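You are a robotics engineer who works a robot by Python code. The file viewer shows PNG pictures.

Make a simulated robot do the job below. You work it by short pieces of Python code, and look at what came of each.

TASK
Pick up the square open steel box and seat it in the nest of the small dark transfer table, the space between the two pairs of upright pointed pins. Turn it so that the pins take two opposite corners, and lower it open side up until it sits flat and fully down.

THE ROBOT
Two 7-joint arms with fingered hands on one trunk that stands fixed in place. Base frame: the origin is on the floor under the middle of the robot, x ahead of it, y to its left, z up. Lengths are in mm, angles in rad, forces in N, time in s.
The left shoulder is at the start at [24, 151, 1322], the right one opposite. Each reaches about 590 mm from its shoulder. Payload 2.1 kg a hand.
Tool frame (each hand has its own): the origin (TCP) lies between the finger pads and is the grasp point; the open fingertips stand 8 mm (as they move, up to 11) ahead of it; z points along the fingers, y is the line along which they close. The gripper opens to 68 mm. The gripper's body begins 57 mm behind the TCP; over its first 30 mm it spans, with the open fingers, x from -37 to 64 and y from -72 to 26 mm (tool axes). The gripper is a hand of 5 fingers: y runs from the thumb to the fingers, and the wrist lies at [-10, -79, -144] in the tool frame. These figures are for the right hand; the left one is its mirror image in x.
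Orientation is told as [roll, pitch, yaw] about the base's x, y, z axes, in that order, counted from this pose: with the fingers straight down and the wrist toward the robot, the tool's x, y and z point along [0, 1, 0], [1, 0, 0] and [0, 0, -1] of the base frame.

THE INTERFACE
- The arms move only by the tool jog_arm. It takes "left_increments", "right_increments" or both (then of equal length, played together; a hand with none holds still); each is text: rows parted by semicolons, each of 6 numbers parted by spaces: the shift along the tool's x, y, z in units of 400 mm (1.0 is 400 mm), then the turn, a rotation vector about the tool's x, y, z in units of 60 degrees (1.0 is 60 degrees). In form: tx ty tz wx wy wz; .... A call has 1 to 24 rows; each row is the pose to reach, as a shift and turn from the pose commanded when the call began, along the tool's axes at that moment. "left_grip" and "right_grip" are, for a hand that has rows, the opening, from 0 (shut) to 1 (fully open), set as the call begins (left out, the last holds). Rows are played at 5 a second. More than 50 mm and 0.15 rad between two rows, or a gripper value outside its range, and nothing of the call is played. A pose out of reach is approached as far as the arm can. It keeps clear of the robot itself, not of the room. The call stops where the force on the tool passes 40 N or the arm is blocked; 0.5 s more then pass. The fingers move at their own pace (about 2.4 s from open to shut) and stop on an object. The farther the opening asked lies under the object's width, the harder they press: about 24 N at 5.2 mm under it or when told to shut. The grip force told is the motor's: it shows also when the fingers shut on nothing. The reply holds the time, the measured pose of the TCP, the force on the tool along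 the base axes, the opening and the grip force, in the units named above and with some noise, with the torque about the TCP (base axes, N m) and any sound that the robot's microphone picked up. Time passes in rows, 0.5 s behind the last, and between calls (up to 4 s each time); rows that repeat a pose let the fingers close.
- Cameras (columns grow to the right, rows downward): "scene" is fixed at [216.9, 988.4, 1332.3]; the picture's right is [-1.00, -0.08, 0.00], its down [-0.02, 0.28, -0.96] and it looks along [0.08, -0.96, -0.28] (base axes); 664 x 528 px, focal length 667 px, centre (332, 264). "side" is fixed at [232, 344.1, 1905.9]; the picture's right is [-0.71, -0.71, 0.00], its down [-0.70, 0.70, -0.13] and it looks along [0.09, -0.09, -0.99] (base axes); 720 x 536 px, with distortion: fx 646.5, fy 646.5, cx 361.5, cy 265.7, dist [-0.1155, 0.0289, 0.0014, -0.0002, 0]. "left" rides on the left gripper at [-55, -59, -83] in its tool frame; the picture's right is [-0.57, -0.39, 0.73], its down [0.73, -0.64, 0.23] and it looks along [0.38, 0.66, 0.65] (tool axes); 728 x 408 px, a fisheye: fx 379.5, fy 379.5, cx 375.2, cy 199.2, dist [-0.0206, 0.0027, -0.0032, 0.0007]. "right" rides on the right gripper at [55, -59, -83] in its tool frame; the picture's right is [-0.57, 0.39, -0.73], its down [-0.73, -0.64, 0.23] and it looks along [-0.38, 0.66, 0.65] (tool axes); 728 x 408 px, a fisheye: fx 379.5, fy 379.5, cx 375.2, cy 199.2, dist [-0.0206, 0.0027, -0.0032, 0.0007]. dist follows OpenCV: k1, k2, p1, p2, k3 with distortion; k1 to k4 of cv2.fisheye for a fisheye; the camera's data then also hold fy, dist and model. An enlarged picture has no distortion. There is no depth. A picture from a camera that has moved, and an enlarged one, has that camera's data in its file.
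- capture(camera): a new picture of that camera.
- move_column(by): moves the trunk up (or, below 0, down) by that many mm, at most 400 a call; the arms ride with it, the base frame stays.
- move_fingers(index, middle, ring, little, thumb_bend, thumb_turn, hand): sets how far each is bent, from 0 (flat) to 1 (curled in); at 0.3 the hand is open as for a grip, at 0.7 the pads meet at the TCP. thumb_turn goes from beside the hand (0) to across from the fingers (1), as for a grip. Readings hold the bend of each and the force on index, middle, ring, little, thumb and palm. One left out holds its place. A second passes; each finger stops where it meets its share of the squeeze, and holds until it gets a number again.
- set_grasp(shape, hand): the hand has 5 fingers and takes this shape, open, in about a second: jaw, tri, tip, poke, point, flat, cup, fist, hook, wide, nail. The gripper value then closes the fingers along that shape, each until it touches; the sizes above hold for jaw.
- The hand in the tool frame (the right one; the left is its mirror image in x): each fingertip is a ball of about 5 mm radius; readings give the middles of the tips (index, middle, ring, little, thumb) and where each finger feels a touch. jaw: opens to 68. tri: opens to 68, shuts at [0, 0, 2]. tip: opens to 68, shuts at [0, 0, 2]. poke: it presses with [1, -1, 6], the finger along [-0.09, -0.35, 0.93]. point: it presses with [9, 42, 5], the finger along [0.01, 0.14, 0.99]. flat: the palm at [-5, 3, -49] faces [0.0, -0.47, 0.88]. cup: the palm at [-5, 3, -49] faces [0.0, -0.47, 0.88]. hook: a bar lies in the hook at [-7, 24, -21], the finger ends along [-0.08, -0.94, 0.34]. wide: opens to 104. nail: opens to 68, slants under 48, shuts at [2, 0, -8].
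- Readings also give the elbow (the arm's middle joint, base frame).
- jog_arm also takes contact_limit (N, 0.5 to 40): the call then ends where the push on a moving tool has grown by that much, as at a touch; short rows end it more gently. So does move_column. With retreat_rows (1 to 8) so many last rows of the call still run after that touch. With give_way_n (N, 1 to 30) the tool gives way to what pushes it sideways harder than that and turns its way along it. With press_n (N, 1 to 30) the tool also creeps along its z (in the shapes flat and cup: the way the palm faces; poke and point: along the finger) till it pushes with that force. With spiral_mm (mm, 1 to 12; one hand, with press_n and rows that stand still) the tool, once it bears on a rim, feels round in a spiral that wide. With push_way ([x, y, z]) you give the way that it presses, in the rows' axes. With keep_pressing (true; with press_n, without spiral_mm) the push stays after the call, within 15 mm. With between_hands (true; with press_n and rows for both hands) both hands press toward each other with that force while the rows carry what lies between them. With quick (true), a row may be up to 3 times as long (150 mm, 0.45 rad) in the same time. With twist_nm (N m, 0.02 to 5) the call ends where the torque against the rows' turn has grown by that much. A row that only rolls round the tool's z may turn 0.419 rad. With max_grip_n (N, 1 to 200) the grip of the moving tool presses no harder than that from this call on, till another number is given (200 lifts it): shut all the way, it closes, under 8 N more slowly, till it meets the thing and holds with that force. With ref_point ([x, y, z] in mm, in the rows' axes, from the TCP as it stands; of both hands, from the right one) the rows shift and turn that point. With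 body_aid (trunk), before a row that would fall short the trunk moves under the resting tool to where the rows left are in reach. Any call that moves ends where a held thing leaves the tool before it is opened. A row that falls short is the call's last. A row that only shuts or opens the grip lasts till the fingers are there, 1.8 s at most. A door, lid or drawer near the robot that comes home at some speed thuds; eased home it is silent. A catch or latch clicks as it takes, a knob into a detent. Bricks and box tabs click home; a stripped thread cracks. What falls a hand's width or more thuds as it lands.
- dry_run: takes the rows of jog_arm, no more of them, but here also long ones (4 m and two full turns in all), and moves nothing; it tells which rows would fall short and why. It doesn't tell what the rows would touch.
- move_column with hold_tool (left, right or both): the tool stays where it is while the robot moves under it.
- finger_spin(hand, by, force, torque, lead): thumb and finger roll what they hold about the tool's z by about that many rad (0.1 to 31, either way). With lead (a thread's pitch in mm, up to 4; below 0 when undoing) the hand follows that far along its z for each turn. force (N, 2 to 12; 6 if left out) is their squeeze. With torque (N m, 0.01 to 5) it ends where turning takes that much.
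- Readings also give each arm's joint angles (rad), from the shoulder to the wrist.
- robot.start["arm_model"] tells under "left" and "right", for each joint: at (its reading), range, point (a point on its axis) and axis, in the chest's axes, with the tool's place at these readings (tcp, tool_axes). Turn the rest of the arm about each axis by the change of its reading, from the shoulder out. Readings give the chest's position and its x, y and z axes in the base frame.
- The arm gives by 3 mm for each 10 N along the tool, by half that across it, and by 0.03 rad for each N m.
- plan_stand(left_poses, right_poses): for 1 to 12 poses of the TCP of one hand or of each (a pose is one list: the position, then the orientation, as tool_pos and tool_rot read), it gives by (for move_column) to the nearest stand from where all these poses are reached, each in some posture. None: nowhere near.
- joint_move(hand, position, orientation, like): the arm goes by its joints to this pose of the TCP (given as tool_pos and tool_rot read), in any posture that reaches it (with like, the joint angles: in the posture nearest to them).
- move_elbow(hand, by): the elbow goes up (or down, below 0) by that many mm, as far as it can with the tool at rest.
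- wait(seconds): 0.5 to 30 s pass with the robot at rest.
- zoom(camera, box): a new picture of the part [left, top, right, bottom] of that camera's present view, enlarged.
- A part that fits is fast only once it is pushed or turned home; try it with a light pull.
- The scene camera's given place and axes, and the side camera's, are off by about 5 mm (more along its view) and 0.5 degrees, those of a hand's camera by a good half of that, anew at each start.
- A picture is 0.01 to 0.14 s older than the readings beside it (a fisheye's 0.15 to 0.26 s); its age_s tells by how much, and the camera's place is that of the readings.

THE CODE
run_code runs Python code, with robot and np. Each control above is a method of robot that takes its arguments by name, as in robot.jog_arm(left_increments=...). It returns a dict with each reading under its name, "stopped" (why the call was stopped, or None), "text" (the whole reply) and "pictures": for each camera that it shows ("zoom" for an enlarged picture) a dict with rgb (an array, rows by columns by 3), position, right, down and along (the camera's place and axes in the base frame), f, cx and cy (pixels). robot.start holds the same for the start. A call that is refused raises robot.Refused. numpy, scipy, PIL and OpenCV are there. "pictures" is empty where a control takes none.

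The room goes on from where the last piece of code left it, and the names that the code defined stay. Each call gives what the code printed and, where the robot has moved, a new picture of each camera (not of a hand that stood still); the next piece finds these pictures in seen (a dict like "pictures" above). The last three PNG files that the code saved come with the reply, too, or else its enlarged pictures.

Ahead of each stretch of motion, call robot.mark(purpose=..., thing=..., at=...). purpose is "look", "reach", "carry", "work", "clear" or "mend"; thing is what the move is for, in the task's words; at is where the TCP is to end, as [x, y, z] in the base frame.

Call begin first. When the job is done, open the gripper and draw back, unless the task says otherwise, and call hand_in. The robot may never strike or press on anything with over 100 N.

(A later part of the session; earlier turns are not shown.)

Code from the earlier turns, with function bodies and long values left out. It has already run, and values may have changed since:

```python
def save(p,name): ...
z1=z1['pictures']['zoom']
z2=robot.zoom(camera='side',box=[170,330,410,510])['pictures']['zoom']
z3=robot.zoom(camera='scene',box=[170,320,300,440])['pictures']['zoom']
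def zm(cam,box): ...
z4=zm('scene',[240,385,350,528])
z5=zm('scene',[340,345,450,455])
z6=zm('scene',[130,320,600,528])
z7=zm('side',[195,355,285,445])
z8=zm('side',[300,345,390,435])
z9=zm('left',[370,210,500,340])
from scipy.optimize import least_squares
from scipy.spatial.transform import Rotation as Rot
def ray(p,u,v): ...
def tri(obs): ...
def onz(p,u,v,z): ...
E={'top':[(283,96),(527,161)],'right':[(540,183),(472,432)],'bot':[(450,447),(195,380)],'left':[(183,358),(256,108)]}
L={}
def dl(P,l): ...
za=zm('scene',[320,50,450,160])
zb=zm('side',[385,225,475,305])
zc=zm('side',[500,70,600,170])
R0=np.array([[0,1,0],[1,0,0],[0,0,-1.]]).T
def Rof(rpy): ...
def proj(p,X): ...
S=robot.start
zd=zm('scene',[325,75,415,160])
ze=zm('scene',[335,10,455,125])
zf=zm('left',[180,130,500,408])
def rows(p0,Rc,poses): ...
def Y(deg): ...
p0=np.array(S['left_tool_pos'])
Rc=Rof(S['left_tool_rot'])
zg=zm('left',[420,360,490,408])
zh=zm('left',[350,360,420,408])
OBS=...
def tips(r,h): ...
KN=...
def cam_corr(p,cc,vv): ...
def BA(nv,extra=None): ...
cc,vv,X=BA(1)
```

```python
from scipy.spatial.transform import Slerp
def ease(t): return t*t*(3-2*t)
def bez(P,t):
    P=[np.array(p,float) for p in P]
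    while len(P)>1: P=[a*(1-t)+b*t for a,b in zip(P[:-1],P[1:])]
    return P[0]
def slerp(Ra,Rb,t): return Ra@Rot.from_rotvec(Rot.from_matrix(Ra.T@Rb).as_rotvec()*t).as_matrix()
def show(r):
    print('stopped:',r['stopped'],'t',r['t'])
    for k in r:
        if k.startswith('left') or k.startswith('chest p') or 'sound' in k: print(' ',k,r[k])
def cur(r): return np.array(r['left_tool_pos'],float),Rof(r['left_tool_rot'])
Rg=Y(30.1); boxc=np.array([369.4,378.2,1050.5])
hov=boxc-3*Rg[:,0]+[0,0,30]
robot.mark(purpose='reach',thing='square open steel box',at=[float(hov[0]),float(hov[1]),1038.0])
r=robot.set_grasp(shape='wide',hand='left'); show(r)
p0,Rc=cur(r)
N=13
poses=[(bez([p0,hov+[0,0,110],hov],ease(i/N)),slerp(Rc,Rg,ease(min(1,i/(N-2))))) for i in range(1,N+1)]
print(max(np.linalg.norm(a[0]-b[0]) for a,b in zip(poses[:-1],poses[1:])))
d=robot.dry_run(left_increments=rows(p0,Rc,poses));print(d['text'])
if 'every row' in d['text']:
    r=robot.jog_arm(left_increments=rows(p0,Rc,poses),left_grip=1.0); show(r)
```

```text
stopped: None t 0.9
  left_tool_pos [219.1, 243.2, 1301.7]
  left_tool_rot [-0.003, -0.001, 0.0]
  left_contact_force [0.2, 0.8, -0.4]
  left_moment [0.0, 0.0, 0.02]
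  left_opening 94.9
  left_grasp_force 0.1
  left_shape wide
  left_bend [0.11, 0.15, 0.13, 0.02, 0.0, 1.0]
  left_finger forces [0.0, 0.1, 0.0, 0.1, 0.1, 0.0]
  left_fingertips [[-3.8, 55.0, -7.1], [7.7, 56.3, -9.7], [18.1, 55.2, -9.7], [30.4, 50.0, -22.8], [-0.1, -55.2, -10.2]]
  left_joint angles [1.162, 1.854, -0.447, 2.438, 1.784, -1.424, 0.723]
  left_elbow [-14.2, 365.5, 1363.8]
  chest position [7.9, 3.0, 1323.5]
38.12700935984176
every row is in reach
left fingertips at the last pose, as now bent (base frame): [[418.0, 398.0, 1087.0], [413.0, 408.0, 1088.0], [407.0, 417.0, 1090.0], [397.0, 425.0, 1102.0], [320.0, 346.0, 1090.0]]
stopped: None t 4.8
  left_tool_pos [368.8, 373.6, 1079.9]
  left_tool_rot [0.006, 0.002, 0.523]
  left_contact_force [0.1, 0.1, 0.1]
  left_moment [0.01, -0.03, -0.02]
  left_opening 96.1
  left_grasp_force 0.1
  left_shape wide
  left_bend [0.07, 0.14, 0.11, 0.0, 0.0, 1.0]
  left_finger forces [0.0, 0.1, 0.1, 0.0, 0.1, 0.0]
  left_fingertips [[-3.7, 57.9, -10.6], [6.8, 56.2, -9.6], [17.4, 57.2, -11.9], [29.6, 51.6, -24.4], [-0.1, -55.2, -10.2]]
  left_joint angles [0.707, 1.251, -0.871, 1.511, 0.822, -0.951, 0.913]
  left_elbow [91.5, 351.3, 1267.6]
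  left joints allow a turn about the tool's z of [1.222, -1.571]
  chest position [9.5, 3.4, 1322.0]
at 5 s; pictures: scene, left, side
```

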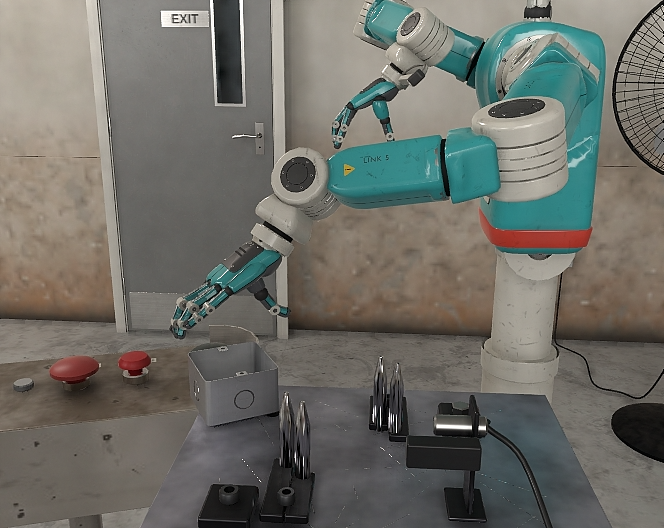

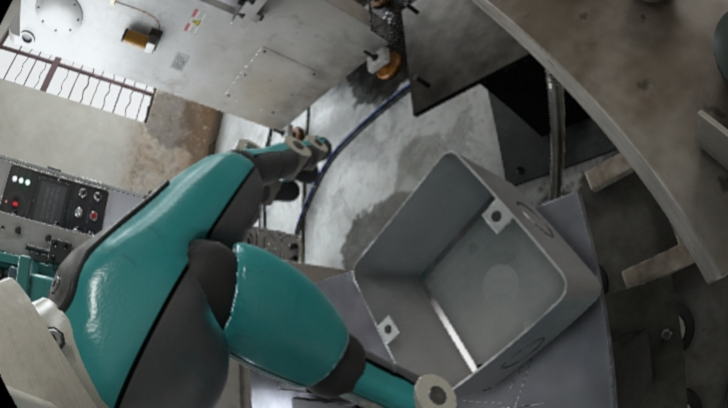

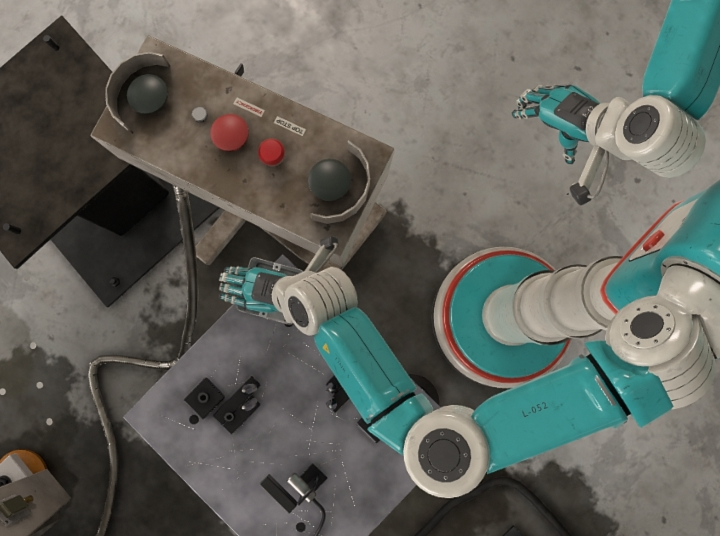

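```python
r1=r
def zc_(cam,box,view=None):
    z=zm(cam,box);z['cam']=cam;z['view']=view;return z
y1=zc_('left',[345,140,615,408],1); y2=zc_('scene',[160,270,310,435])
save(y1,'y1.png');save(y2,'y2.png')
vv1=[vv[0],np.zeros(6)]
for n in('lugA','lugB','tc'): print(n,proj(cam_corr(y1,cc,vv1),X[n]))
print(proj(cam_corr(y2,cc,vv1),tips(r1,'left')))
print({a:b for a,b in y1.items() if a!='rgb'})
print({a:b for a,b in seen['left'].items() if a!='rgb'})
print(hov)
```

```text
lugA [334.41 189.61]
lugB [104.   428.88]
tc [533.77 136.53]
[[134.51 191.15]
 [148.04 205.27]
 [152.16 210.98]
 [178.22 182.33]
 [487.3  140.66]]
{'position': array([ 345.9,  296.9, 1162.6]), 'right': array([-0.06, -0.68, -0.73]), 'down': array([-0.92,  0.32, -0.22]), 'along': array([ 0.38,  0.66, -0.65]), 'f': 767.5, 'cx': 68.8, 'cy': 147.7, 'age_s': 0.174, 'cam': 'left', 'view': 1}
{'position': array([ 345.9,  296.9, 1162.7]), 'right': array([-0.06, -0.68, -0.73]), 'down': array([-0.92,  0.32, -0.22]), 'along': array([ 0.38,  0.66, -0.65]), 'f': 379.5, 'cx': 375.2, 'cy': 199.2, 'fy': 379.5, 'dist': array([-0.02,  0.  , -0.  ,  0.  ]), 'model': 'fisheye', 'age_s': 0.198}
[ 370.9  375.6 1080.5]
at 7 s; pictures: y1.png, y2.png
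```

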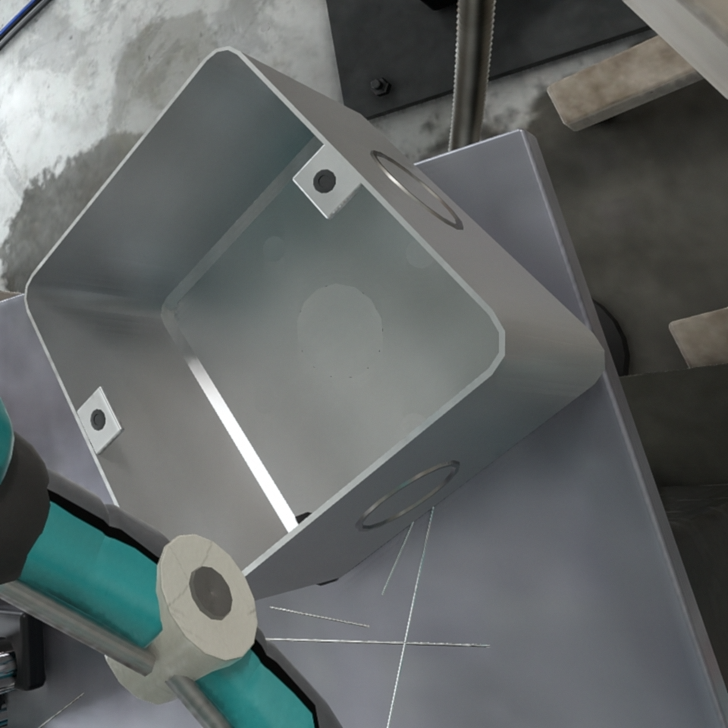

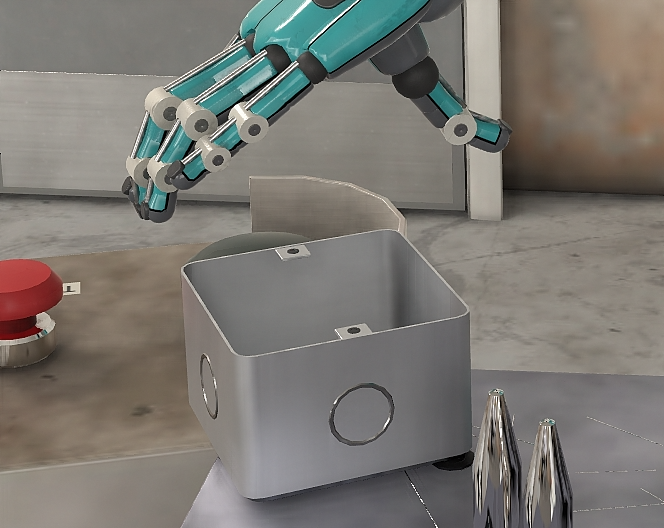

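```python
OBS['lugA'].append((y1,324,181));OBS['lugB'].append((y1,98,419.5));OBS['tc'].append((y1,523,130))
OBS['s3'].append((y1,489,646));OBS['s4'].append((y1,270,607));OBS['s5'].append((y1,369,626))
KN+= [(tips(r1,'left')[4],y2,491,136,4),(tips(r1,'left')[3],y2,182,176,4)]
cc,vv,X=BA(2)
q=cam_corr(z1,cc,vv);zr=X['lugA'][2]
for k,(a,b) in E.items():
    A=onz(q,*a,zr);B=onz(q,*b,zr);L[k]=(A,B);d=B-A
    print(k,A,B,np.degrees(np.arctan2(d[1],d[0])))
print(dl(L['top'][0],L['bot']),dl(L['top'][1],L['bot']),dl(L['left'][0],L['right']),dl(L['left'][1],L['right']))
c=robot.capture(camera='left');print(c.keys())
```

```text
cost 10.099275064295876 63
scene [-0.96 -3.39 -3.7 ] [-0.11  0.03 -0.29]
side [ 0.17  0.9  -9.56] [-0.17 -0.01 -0.17]
left [ 0.88  0.15 -2.12] [ 0.2  -0.14  0.08]
lugA [ 386.37  351.72 1049.6 ] [0.64 0.91 0.77] [0.2, 0.1, 0.1, 0.2]
lugB [ 353.7   408.04 1049.58] [0.66 0.95 0.77] [0.1, 0.3, 0.4, 0.1]
tc [402.39 333.49 998.51] [0.99 1.04 1.91] [0.4, 0.2, 0.2]
P1 [ 296.76  493.45 1075.68] [0.73 1.   0.85] [0.3, 0.4]
P2 [ 281.37  508.24 1075.72] [0.73 1.01 0.85] [0.6, 0.6, 0.1]
P3 [ 218.93  412.73 1075.78] [0.63 0.91 0.83] [0.1, 0.6, 0.2]
P4 [ 203.61  427.23 1075.66] [0.65 0.94 0.84] [0.4, 0.3, 1.3]
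s1 [292.87 386.99 999.5 ] [0.77 1.03 0.92] [0.5, 0.5]
s2 [287.67 362.91 999.5 ] [0.73 1.   0.91] [0.3, 0.2, 0.2]
s3 [311.5  363.4  999.48] [0.72 0.95 0.92] [3.6, 1.2, 1.3]
s4 [314.65 408.42 999.51] [0.75 1.01 0.92] [1.2, 0.4, 0.8]
s5 [312.86 385.83 999.5 ] [0.73 0.98 0.92] [0.4, 0.6, 0.1]
bolt1 [ 289.89  543.13 1015.24] [0.83 1.1  1.  ] [0.2, 0.2]
bolt2 [ 333.77  550.36 1019.72] [0.85 1.11 0.99] [0.3, 0.3]
[array([-2.88, -5.96]), array([ 0.12, -1.85]), array([0.65, 4.82]), array([ 2.52, -2.43]), array([2.6 , 2.51]), array([-1.66,  0.74]), array([0.58, 1.59])]
box [ 370.04  379.88 1049.59] 65.10462576546423 30.11680269789325
nest [ 250.17  460.41 1075.71] 1.1081542555966308
top [ 415.84  363.32 1049.6 ] [ 360.68  331.22 1049.6 ] -149.81066107723382
right [ 354.39  332.78 1049.6 ] [ 321.61  388.26 1049.6 ] 120.57466911041914
bot [ 322.8   394.72 1049.6 ] [ 379.61  428.24 1049.6 ] 30.537042121814434
left [ 385.7   426.58 1049.6 ] [ 418.43  370.24 1049.6 ] -59.84638436583938
74.32650715985004 73.9392040977761 74.67287657144507 74.19404795183218
dict_keys(['stopped', 'text', 'taken', 'pictures'])
at 9 s; pictures: none, as the robot has not moved
```

```python
y3=zc_('scene',[160,265,250,350]); y4=zc_('scene',[230,260,310,335])
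save(y3,'y3.png');save(y4,'y4.png')
pT,RT=cur(r1)
def ontoolx(p,u,v,x,pT,RT):
    o,d=ray(cam_corr(p,cc,vv),u,v);o=RT.T@(o-pT);d=RT.T@d
    return o+d*(x-o[0])/d[0]
for n,u,v,x in[('thumb mcp',413,77,0),('thumb ip',459,130,6),('thumb tip',491,136,0),('mid pip',168,110,12),('mid dip',143,170,12),('ring pip',200,126,23),('ring dip',168,178,23)]:
    print(n,ontoolx(y2,u,v,x,pT,RT))
pR=np.array(S['right_tool_pos']);RR=Rof(S['right_tool_rot'])
for n,u,v,x in[('thumb mcp',425,283,0),('thumb ip',457,382,6),('thumb tip',472,441,0),('mid pip',118,308,-2),('mid dip',113,394,-2),('idx pip',171,329,9),('idx dip',147,399,9),('idx tip',131,441,4)]:
    print(n,ontoolx(zd,u,v,x,pR,RR))
```

```text
thumb mcp [  0.   -29.73 -34.42]
thumb ip [  6.   -42.58 -16.52]
thumb tip [  0.   -55.74 -10.38]
mid pip [ 12.    50.85 -39.42]
mid dip [ 12.    59.4  -21.81]
ring pip [ 23.    44.12 -36.99]
ring dip [ 23.    54.46 -22.37]
thumb mcp [  0.   -27.27 -34.44]
thumb ip [  6.   -35.07 -13.13]
thumb tip [  0.   -38.89   0.65]
mid pip [ -2.    42.17 -27.94]
mid dip [-2.   43.19 -8.61]
idx pip [  9.    29.35 -24.34]
idx dip [ 9.   34.63 -8.72]
idx tip [ 4.   38.55  1.3 ]
at 11 s; pictures: y3.png, y4.png
```

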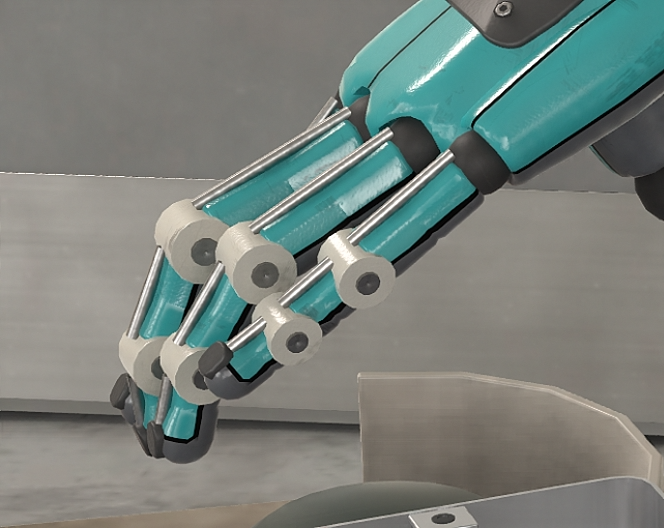

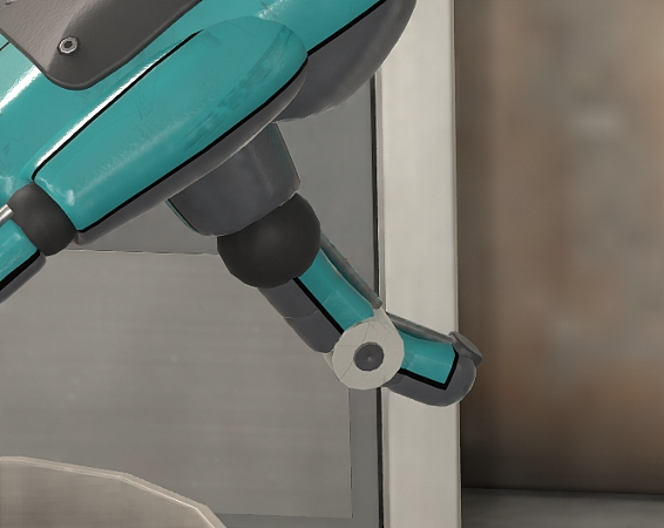

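```python
Rg=Y(30.2); boxc=np.array([370.0,379.9,1049.7])
gp=boxc-3*Rg[:,0]-8.0*Rg[:,1]+[0,0,-13]
print(gp)
robot.mark(purpose='reach',thing='square open steel box',at=[float(v) for v in gp])
p0,Rc=cur(r1)
N=8
poses=[(bez([p0,gp+[0,0,32],gp+[0,0,20],gp],ease(i/N)),slerp(Rc,Rg,min(1,i/4))) for i in range(1,N+1)]
r=robot.jog_arm(left_increments=rows(p0,Rc,poses),contact_limit=4); show(r); r2=r
p,R=cur(r); print('box in tool',R.T@(boxc-p))
y5=zc_('scene',[160,300,310,440]); y6=zc_('left',[230,60,560,400],2)
save(y5,'y5.png');save(y6,'y6.png')
```

```text
[ 364.59  373.28 1036.7 ]
stopped: None t 13.5
  left_tool_pos [364.3, 372.4, 1036.3]
  left_tool_rot [-0.008, 0.002, 0.532]
  left_contact_force [0.0, 0.8, 1.3]
  left_moment [0.02, -0.03, 0.01]
  left_opening 96.1
  left_grasp_force 0.0
  left_shape wide
  left_bend [0.07, 0.14, 0.11, 0.0, 0.0, 1.0]
  left_finger forces [0.1, 0.1, 0.0, 0.0, 0.0, 0.1]
  left_fingertips [[-3.7, 57.9, -10.6], [6.8, 56.2, -9.6], [17.4, 57.2, -11.9], [29.6, 51.6, -24.4], [-0.1, -55.2, -10.2]]
  left_joint angles [0.621, 1.18, -0.894, 1.412, 0.74, -0.824, 0.969]
  left_elbow [95.2, 345.3, 1246.4]
  left joints allow a turn about the tool's z of [0.349, -1.571]
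  chest position [9.5, 3.4, 1322.0]
box in tool [  3.46   8.69 -13.45]
at 14 s; pictures: scene, left, side, y5.png, y6.png
```

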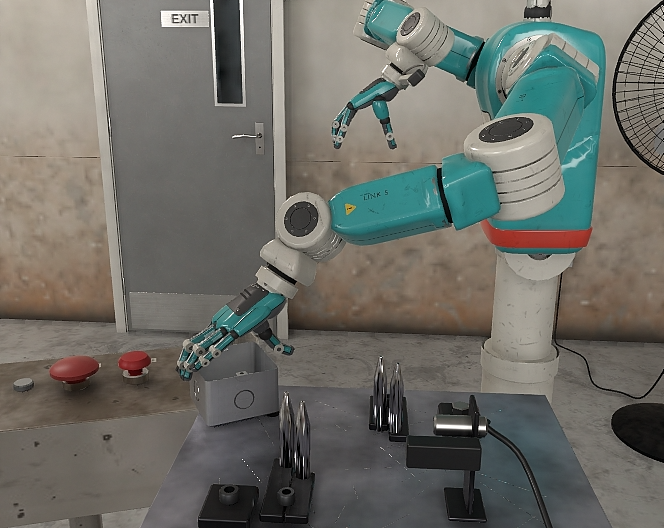

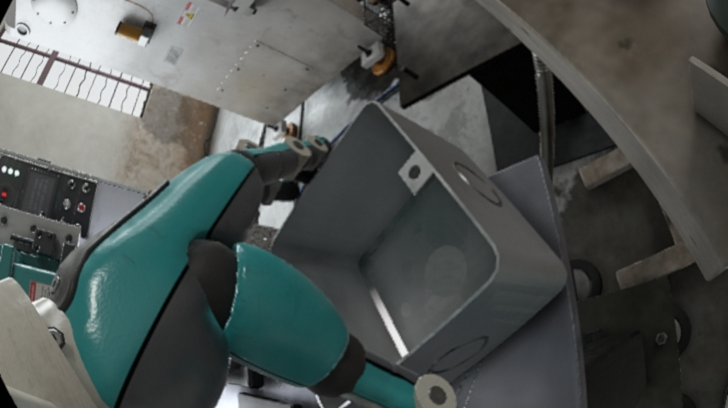

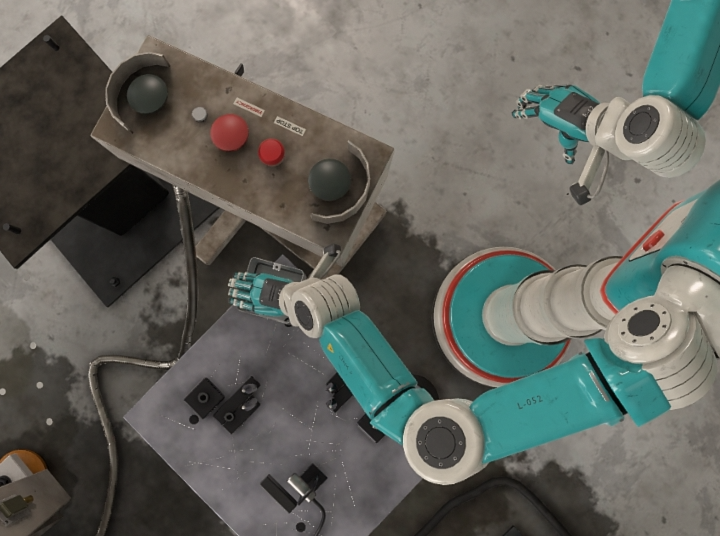

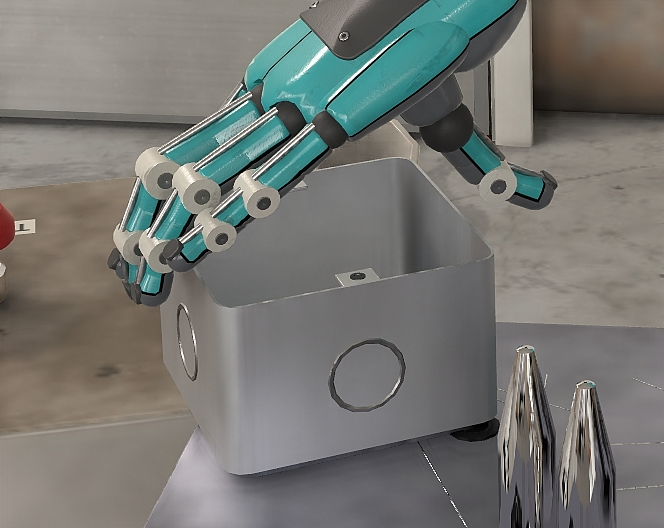

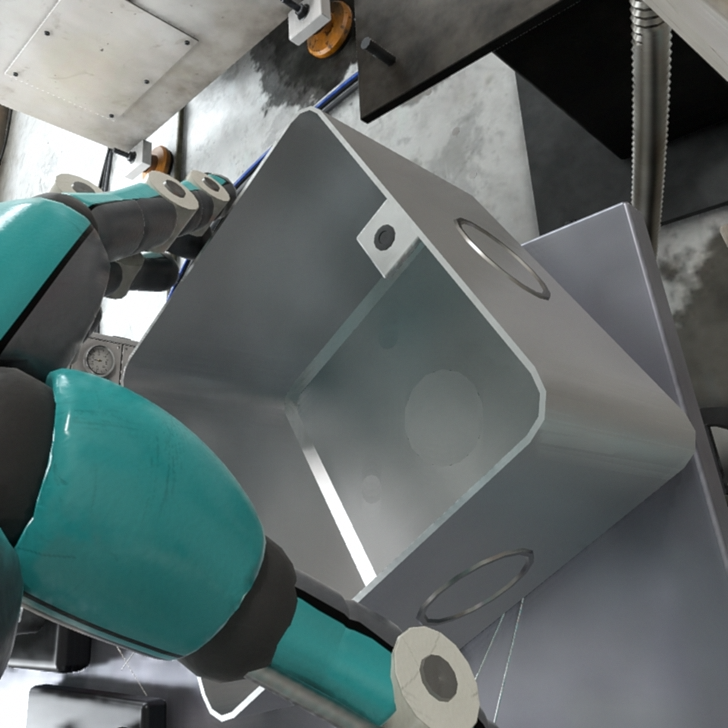

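```python
r=robot.move_fingers(thumb_bend=0.25,hand='left'); show(r)
if max(r['left_finger forces'])<1.5:
    r=robot.move_fingers(index=0.6,middle=0.6,ring=0.6,thumb_bend=0.6,hand='left'); show(r); print(r['text'])
r3=r
y7=zc_('scene',[160,300,310,440]); y8=zc_('left',[230,60,560,400],3)
save(y7,'y7.png');save(y8,'y8.png')
```

```text
stopped: None t 16.8
  left_tool_pos [364.2, 372.6, 1036.4]
  left_tool_rot [-0.008, 0.0, 0.534]
  left_contact_force [0.7, 0.7, -0.1]
  left_mean force [-0.35, 0.04, 0.04]
  left_moment [0.0, -0.03, 0.01]
  left_opening 84.0
  left_grasp_force 0.7
  left_shape fingers
  left_bend [0.07, 0.14, 0.11, 0.0, 0.01, 1.0]
  left_finger forces [0.5, 0.0, 0.1, 0.0, 0.6, 0.0]
  left_fingertips [[-3.7, 57.9, -10.6], [6.8, 56.2, -9.6], [17.4, 57.2, -11.9], [29.6, 51.6, -24.4], [18.2, -38.6, -4.4]]
  left_touch [None, None, None, None, [11.8, -25.0, -12.4]]
  left_joint angles [0.62, 1.18, -0.894, 1.41, 0.74, -0.822, 0.969]
  left_elbow [95.2, 345.3, 1246.4]
  chest position [9.4, 3.2, 1322.0]
stopped: None t 18.0
  left_tool_pos [365.5, 374.1, 1037.5]
  left_tool_rot [-0.007, -0.003, 0.53]
  left_contact_force [1.0, 0.9, 5.1]
  left_mean force [0.87, 0.24, 1.81]
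  left_moment [0.01, 0.01, -0.04]
  left_opening 72.2
  left_grasp_force 18.3
  left_shape fingers
  left_bend [0.33, 0.35, 0.35, 0.0, 0.0, 1.0]
  left_finger forces [5.4, 6.5, 6.8, 0.0, 17.3, 0.1]
  left_fingertips [[-5.0, 37.0, 1.6], [9.8, 33.2, 1.8], [20.1, 34.6, 0.6], [29.6, 51.6, -24.4], [10.8, -48.4, -4.3]]
  left_touch [[-4.6, 31.6, -12.3], [8.8, 32.6, 2.8], [20.2, 33.1, 0.1], None, [9.7, -42.5, -12.2]]
  left_joint angles [0.62, 1.183, -0.892, 1.414, 0.74, -0.822, 0.969]
  left_elbow [92.5, 345.8, 1246.8]
  chest position [9.3, 3.1, 1322.1]
t: 18.0
left_tool_pos: [365.5, 374.1, 1037.5]
left_tool_rot: [-0.007, -0.003, 0.53]
left_contact_force: [1.0, 0.9, 5.1]
left_mean force: [0.87, 0.24, 1.81]
left_moment: [0.01, 0.01, -0.04]
left_opening: 72.2
left_grasp_force: 18.3
left_shape: fingers
left_bend: [0.33, 0.35, 0.35, 0.0, 0.0, 1.0]
left_finger forces: [5.4, 6.5, 6.8, 0.0, 17.3, 0.1]
left_fingertips: [[-5.0, 37.0, 1.6], [9.8, 33.2, 1.8], [20.1, 34.6, 0.6], [29.6, 51.6, -24.4], [10.8, -48.4, -4.3]]
left_touch: [[-4.6, 31.6, -12.3], [8.8, 32.6, 2.8], [20.2, 33.1, 0.1], -, [9.7, -42.5, -12.2]]
left_joint angles: [0.62, 1.183, -0.892, 1.414, 0.74, -0.822, 0.969]
left_elbow: [92.5, 345.8, 1246.8]
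right_tool_pos: [251.0, 37.6, 1230.0]
right_tool_rot: [-0.001, 0.002, 0.003]
right_contact_force: [-0.1, 0.2, -0.1]
right_mean force: [-0.05, 0.15, 0.0]
right_moment: [-0.01, -0.01, -0.01]
right_opening: 68.1
right_grasp_force: 0.1
right_shape: jaw
right_bend: [0.3, 0.3, 0.3, 0.3, 0.3, 0.97]
right_finger forces: [0.0, 0.1, 0.0, 0.0, 0.1, 0.0]
right_fingertips: [[3.8, 38.4, 2.4], [-7.1, 39.2, 2.8], [-17.7, 39.0, -0.2], [-28.9, 37.1, -11.5], [0.2, -38.9, 0.2]]
right_joint angles: [1.99, 0.183, -1.606, 2.215, -1.817, 1.651, -1.117]
right_elbow: [227.9, -164.4, 1407.3]
trunk travel left (down, up): [-561.0, 342.0]
chest position: [9.3, 3.1, 1322.1]
chest axes: [[0.9997, 0.0, -0.0232], [0.0, 1.0, -0.0019], [0.0232, 0.0019, 0.9997]]
at 18 s; pictures: scene, left, side, y7.png, y8.png
```

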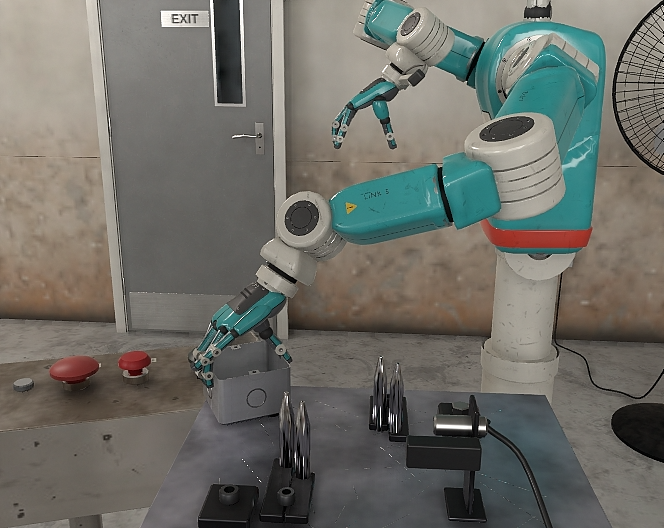

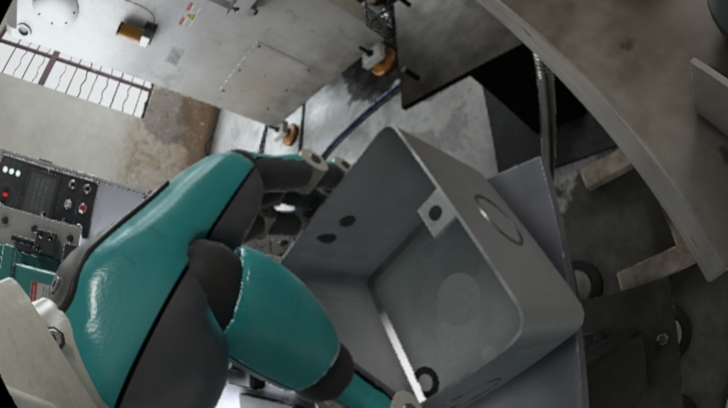

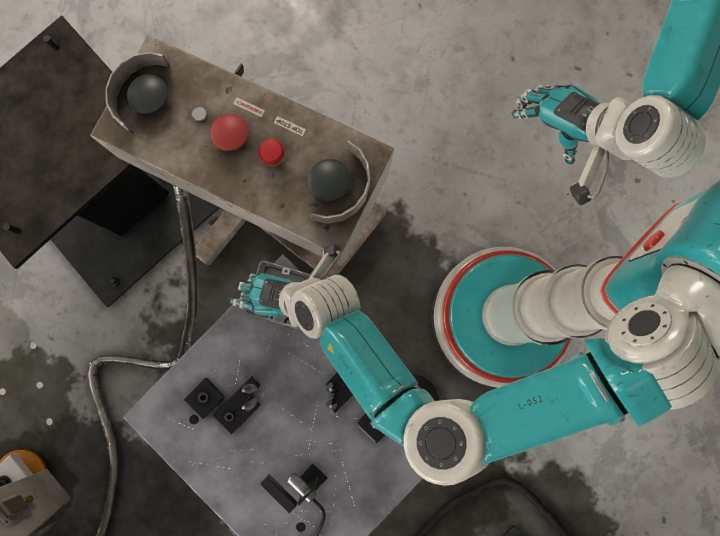

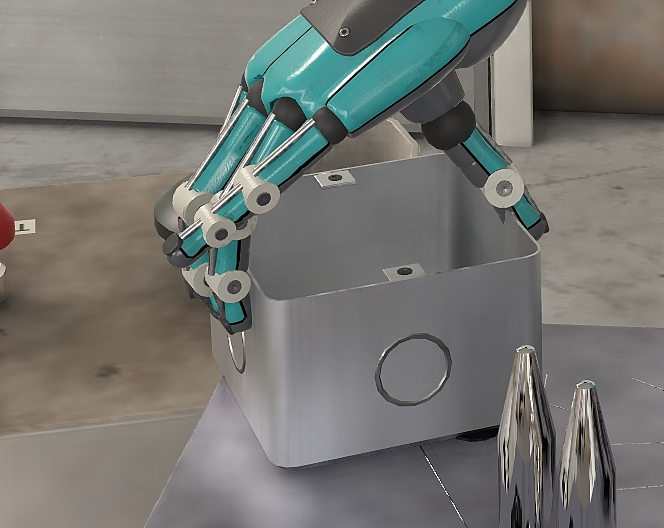

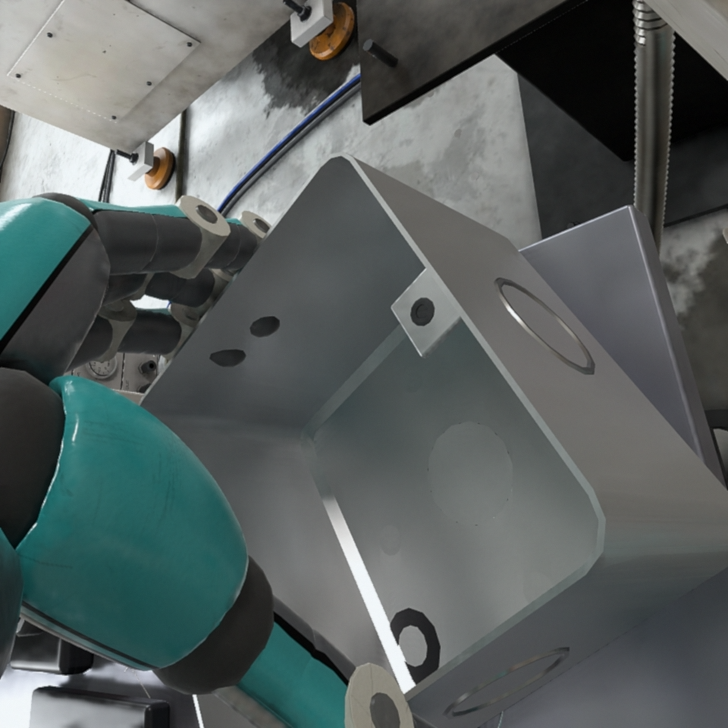

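```python
y9=zc_('scene',[245,320,315,385]); y10=zc_('left',[330,320,470,408],3)
save(y9,'y9.png');save(y10,'y10.png')
pT,RT=cur(r3)
for n,u,v,x in[('thumb mcp',447,126,3),('thumb ip',505,189,13),('thumb tip',535,228,10.8)]:
    print(n,ontoolx(y7,u,v,x,pT,RT))
print(y10['position'],y8['position'],y6['position'])
A,e=tri([(cam_corr(y7,cc,vv),335,178),(cam_corr(y8,cc,[np.zeros(6)]*9),422,311)]);print(A,e,RT.T@(A-pT))
B=onz(cam_corr(y7,cc,vv),404.5,271.5,1049.6);print(B,np.linalg.norm(A-B),RT.T@(B-pT))
```

```text
thumb mcp [  3.   -29.56 -35.5 ]
thumb ip [ 13.   -42.38 -18.56]
thumb tip [ 10.8  -51.97  -4.14]
[ 342.2  297.8 1122. ] [ 342.2  297.8 1122. ] [ 342.5  296.5 1120.8]
[ 373.38  348.44 1050.32] [0.27, 0.27] [-26.21  -6.13 -12.65]
[ 342.24  404.38 1049.6 ] 64.033297414912 [ 37.8   -4.73 -12.38]
at 18 s; pictures: y9.png, y10.png
```

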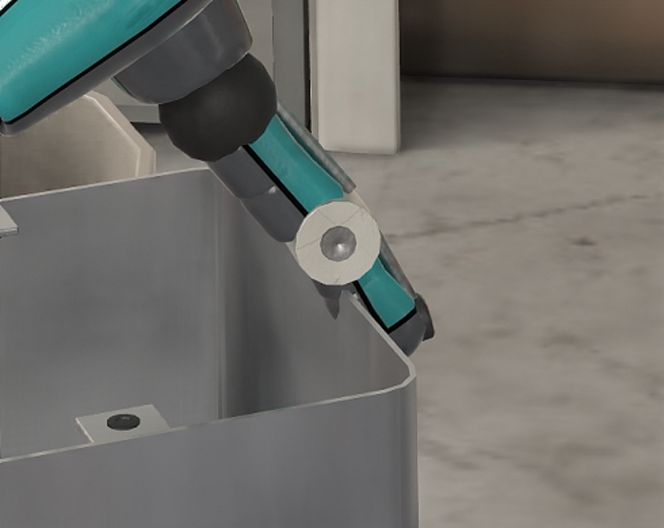

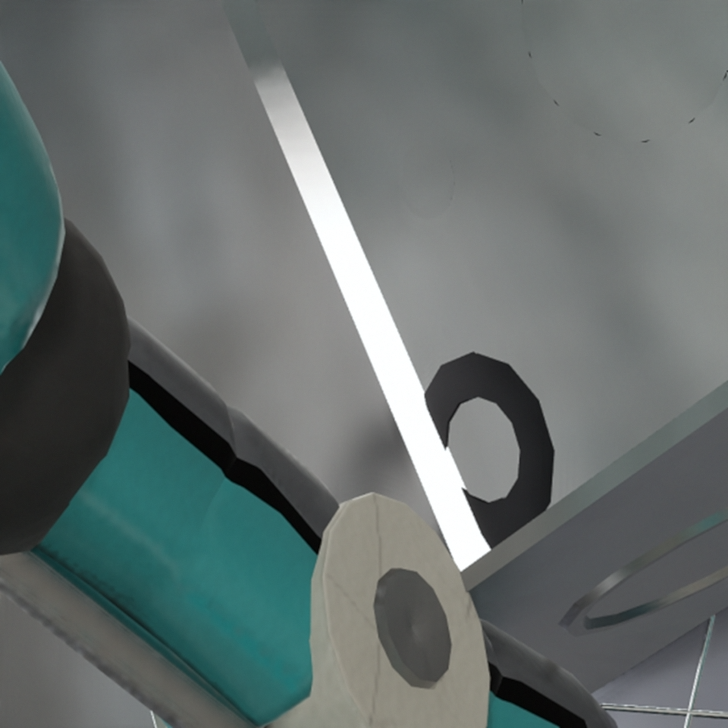

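```python
nest=np.array([250.2,460.4])
robot.mark(purpose='carry',thing='square open steel box',at=[256.0,465.8,1037.0])
p0,Rc=cur(r3)
poses=[(p0+[0,0,h],Rc) for h in (2,5,9,13,15)]
r=robot.jog_arm(left_increments=rows(p0,Rc,poses)); show(r); r4=r
y11=zc_('scene',[160,290,310,430]); y12=zc_('left',[230,60,560,400],4)
save(y11,'y11.png');save(y12,'y12.png')
```

```text
stopped: stopped in row 5 (left hand): the held thing left the tool; the commanded pose is now the measured one t 19.3
  left_tool_pos [364.2, 373.8, 1051.2]
  left_tool_rot [-0.007, 0.003, 0.531]
  left_contact_force [-0.1, -0.3, 0.2]
  left_moment [-0.02, -0.01, 0.0]
  left_opening 46.8
  left_grasp_force 0.2
  left_shape fingers
  left_bend [0.58, 0.58, 0.58, 0.0, 0.22, 1.0]
  left_finger forces [0.2, 0.1, 0.2, 0.1, 0.0, 0.0]
  left_fingertips [[-6.0, 15.1, 3.2], [6.7, 15.8, 1.5], [20.7, 15.2, -0.4], [29.6, 51.6, -24.4], [14.0, -42.4, -3.3]]
  left_joint angles [0.635, 1.213, -0.881, 1.459, 0.766, -0.86, 0.962]
  left_elbow [93.1, 347.6, 1255.0]
  left joints allow a turn about the tool's z of [0.349, -1.571]
  chest position [9.7, 3.6, 1322.0]
at 19 s; pictures: scene, left, side, y11.png, y12.png
```

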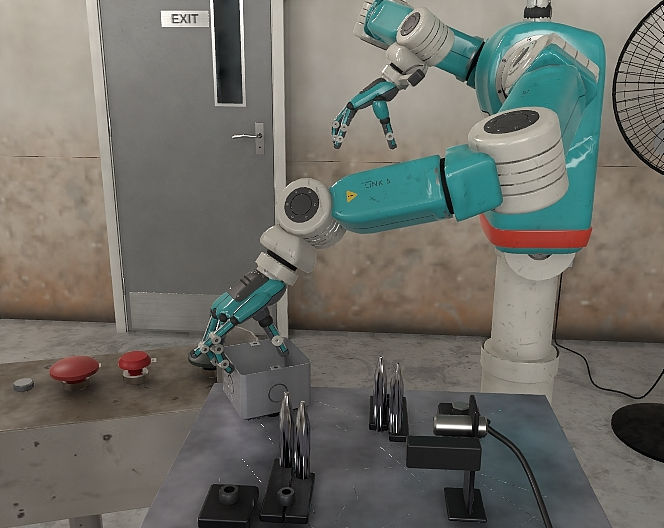

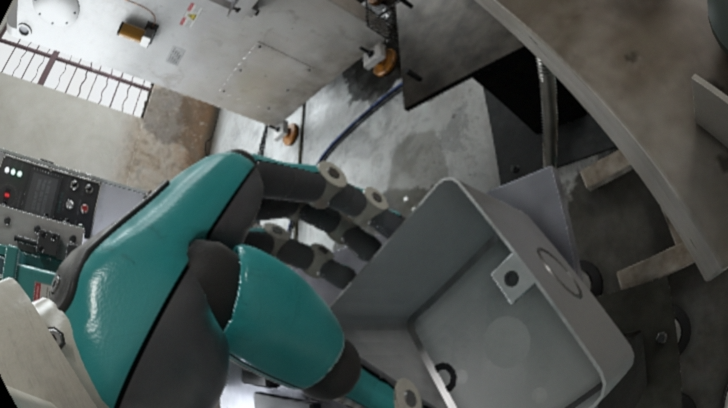

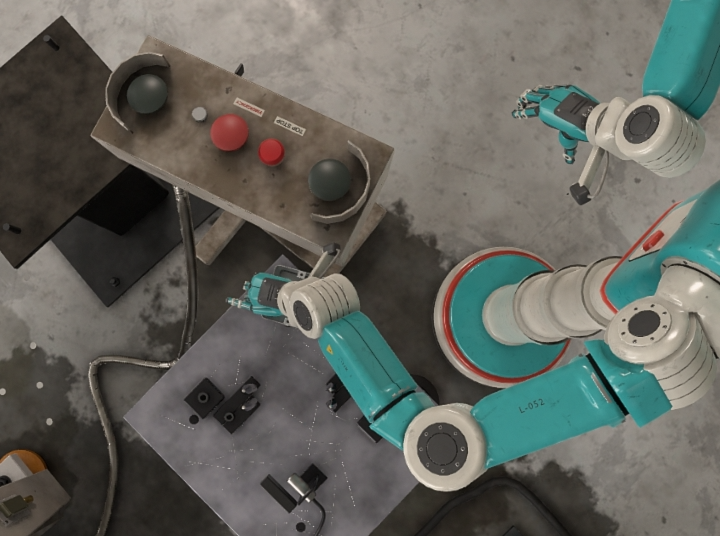

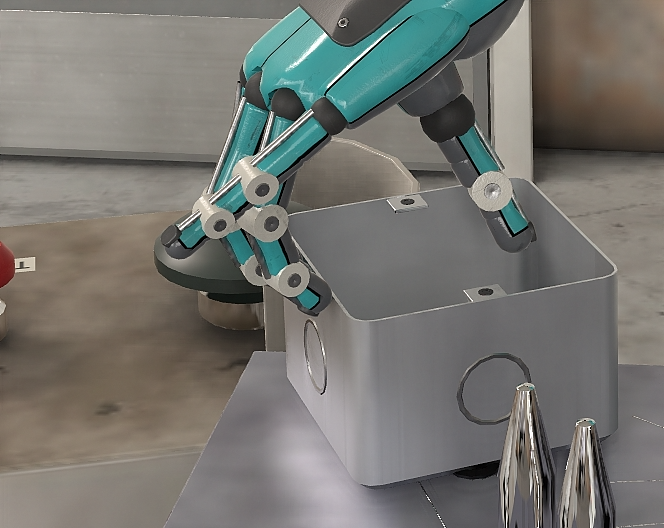

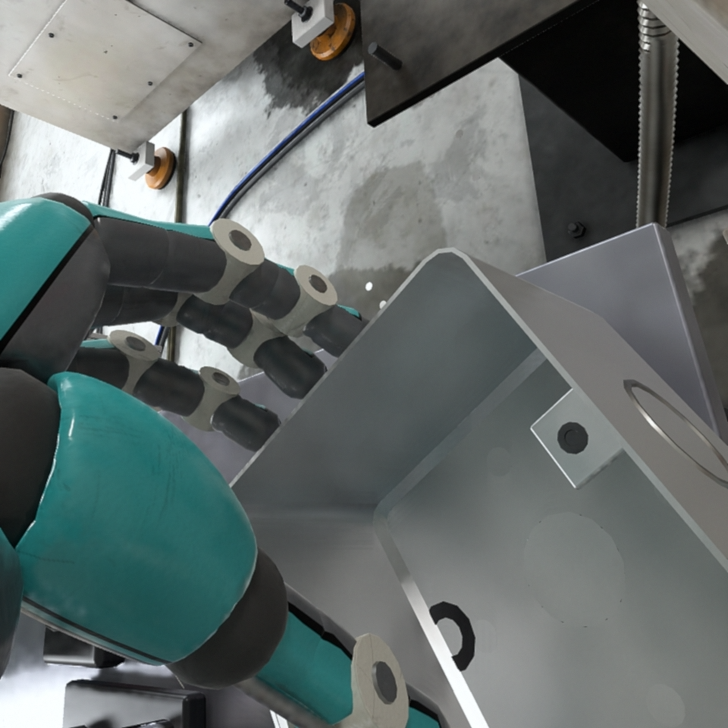

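```python
robot.mark(purpose='mend',thing='square open steel box',at=[330.0,355.0,1037.0])
r=robot.move_fingers(index=0.04,middle=0.08,ring=0.05,little=0.0,thumb_bend=0.36,thumb_turn=0.97,hand='left'); show(r); r5=r
y13=zc_('scene',[170,290,330,430]); y14=zc_('left',[300,100,660,408],5); y15=zc_('side',[220,240,340,340])
save(y13,'y13.png');save(y14,'y14.png');save(y15,'y15.png')
```

```text
stopped: None t 20.6
  left_tool_pos [364.1, 373.8, 1051.3]
  left_tool_rot [-0.007, 0.002, 0.532]
  left_contact_force [0.2, 0.6, 0.1]
  left_mean force [0.3, 0.1, -0.05]
  left_moment [0.0, 0.01, 0.03]
  left_opening 80.4
  left_grasp_force 0.0
  left_shape fingers
  left_bend [0.06, 0.11, 0.06, 0.0, 0.33, 0.96]
  left_finger forces [0.0, 0.0, 0.1, 0.1, 0.0, 0.0]
  left_fingertips [[-7.3, 60.3, -11.1], [6.6, 59.6, -4.9], [21.3, 60.0, -10.6], [34.7, 49.7, -23.0], [-2.9, -34.6, 2.4]]
  left_joint angles [0.635, 1.213, -0.881, 1.457, 0.766, -0.86, 0.962]
  left_elbow [93.1, 347.6, 1255.0]
  chest position [9.5, 3.4, 1322.0]
at 21 s; pictures: scene, left, side, y13.png, y14.png, y15.png
```

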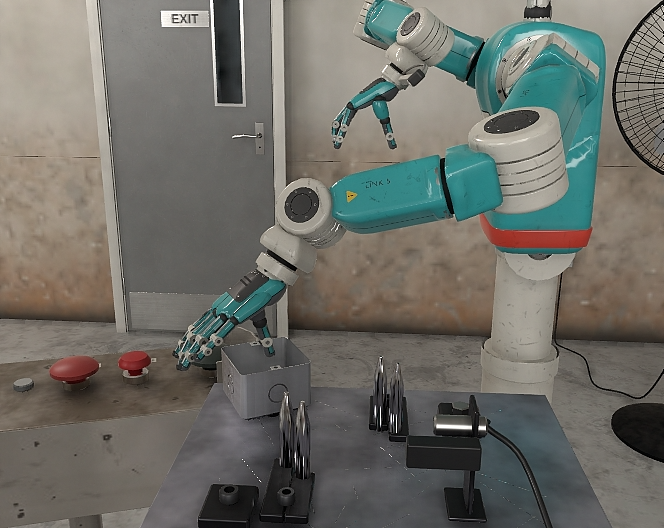

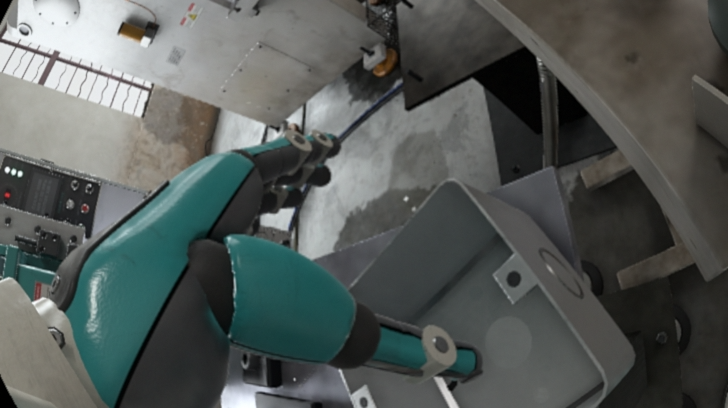

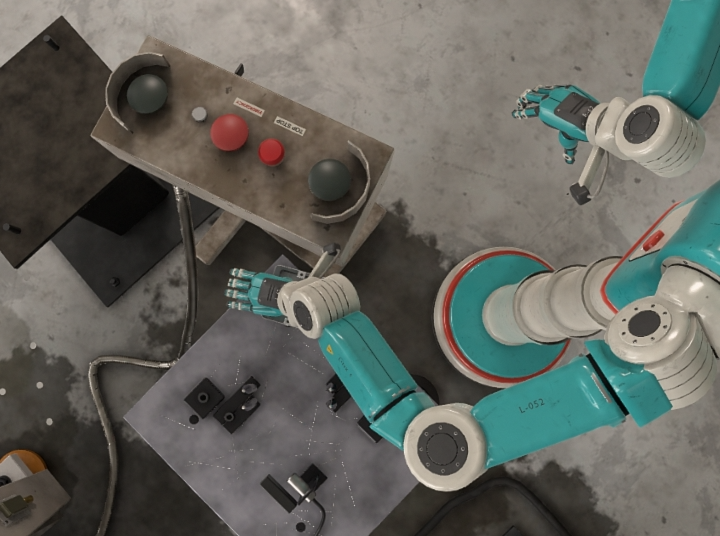

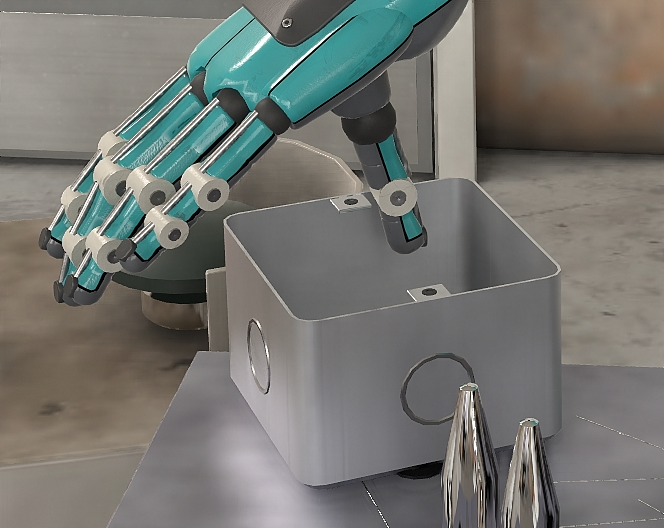

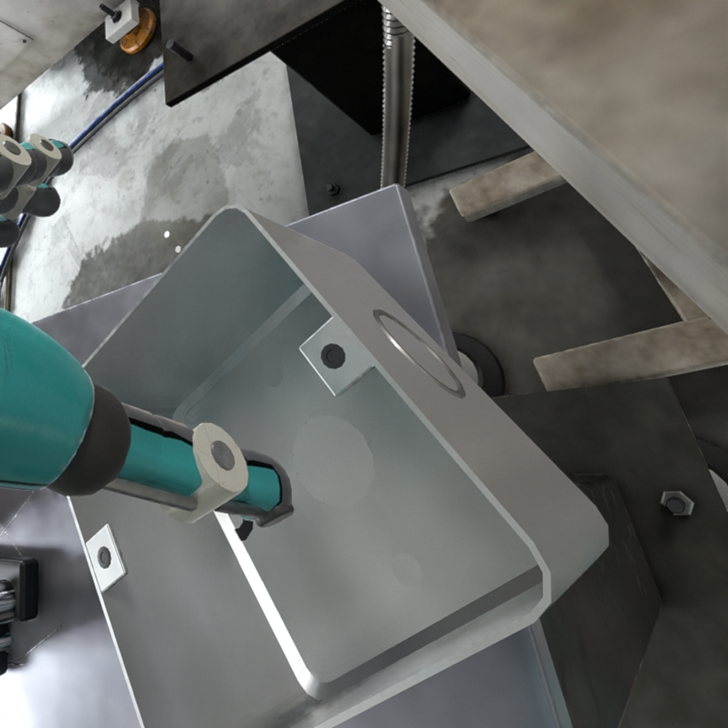

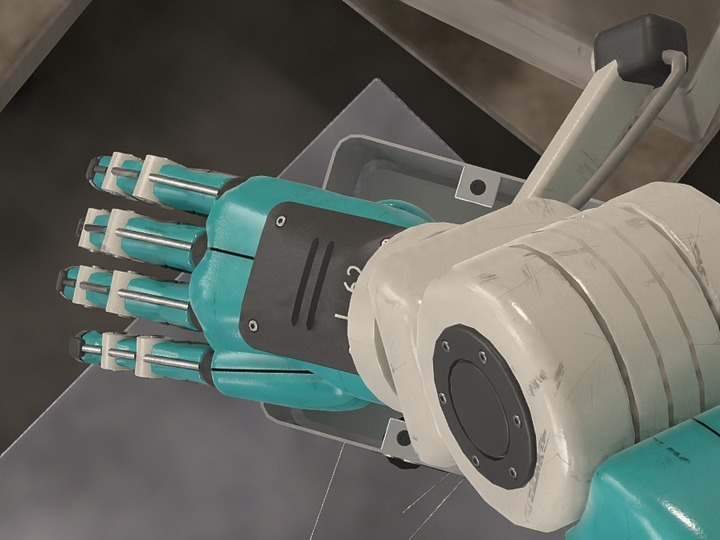

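```python
vv=list(vv)+[np.zeros(6)]*30
C=lambda p:cam_corr(p,cc,vv)
A,e=tri([(C(y13),351,201.5),(C(y14),333,356),(C(y15),478,187)]);print(A,e)
B,e=tri([(C(y13),429,292),(C(y14),104.5,558),(C(y15),404,438)]);print(B,e)
boxc=(A+B)/2;byaw=np.degrees(np.arctan2(*(B-A)[[1,0]]))-90
print(boxc,byaw,np.linalg.norm(A-B))
pT,RT=cur(r5);print(RT.T@(boxc-pT))
for n,u,v,x in[('thumb mcp',369,121,-2),('thumb ip',398,198,3),('thumb tip',408,236,-3),('mid pip',121,186,12),('mid dip',80,252,12),('ring pip',157,197,25),('ring dip',108,258,26),('ring tip',86,291,21.3)]:
    print(n,ontoolx(y13,u,v,x,pT,RT))
y16=zc_('scene',[240,305,300,365]); y17=zc_('scene',[165,300,245,375]);save(y16,'y16.png');save(y17,'y17.png')
print(proj(C(y16),tips(r5,'left')[4]),proj(C(y17),tips(r5,'left')))
```

```text
[ 354.89  335.3  1049.75] [0.2, 0.46, 0.39]
[ 322.67  392.1  1049.92] [0.49, 0.77, 0.46]
[ 338.78  363.7  1049.84] 29.566695628040392 65.29990612933459
[  4.15 -26.94   1.49]
thumb mcp [ -2.   -24.15 -33.04]
thumb ip [  3.   -30.17 -11.19]
thumb tip [ -3.   -35.01   3.56]
mid pip [ 12.    47.87 -32.44]
mid dip [ 12.    59.37 -16.27]
ring pip [ 25.    41.98 -33.47]
ring dip [ 26.    55.48 -19.75]
ring tip [21.3  60.49 -9.62]
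[330.1  410.96] [[140.96 382.29]
 [172.14 460.7 ]
 [192.66 465.84]
 [288.48 406.63]
 [788.1  364.01]]
at 21 s; pictures: y16.png, y17.png
```

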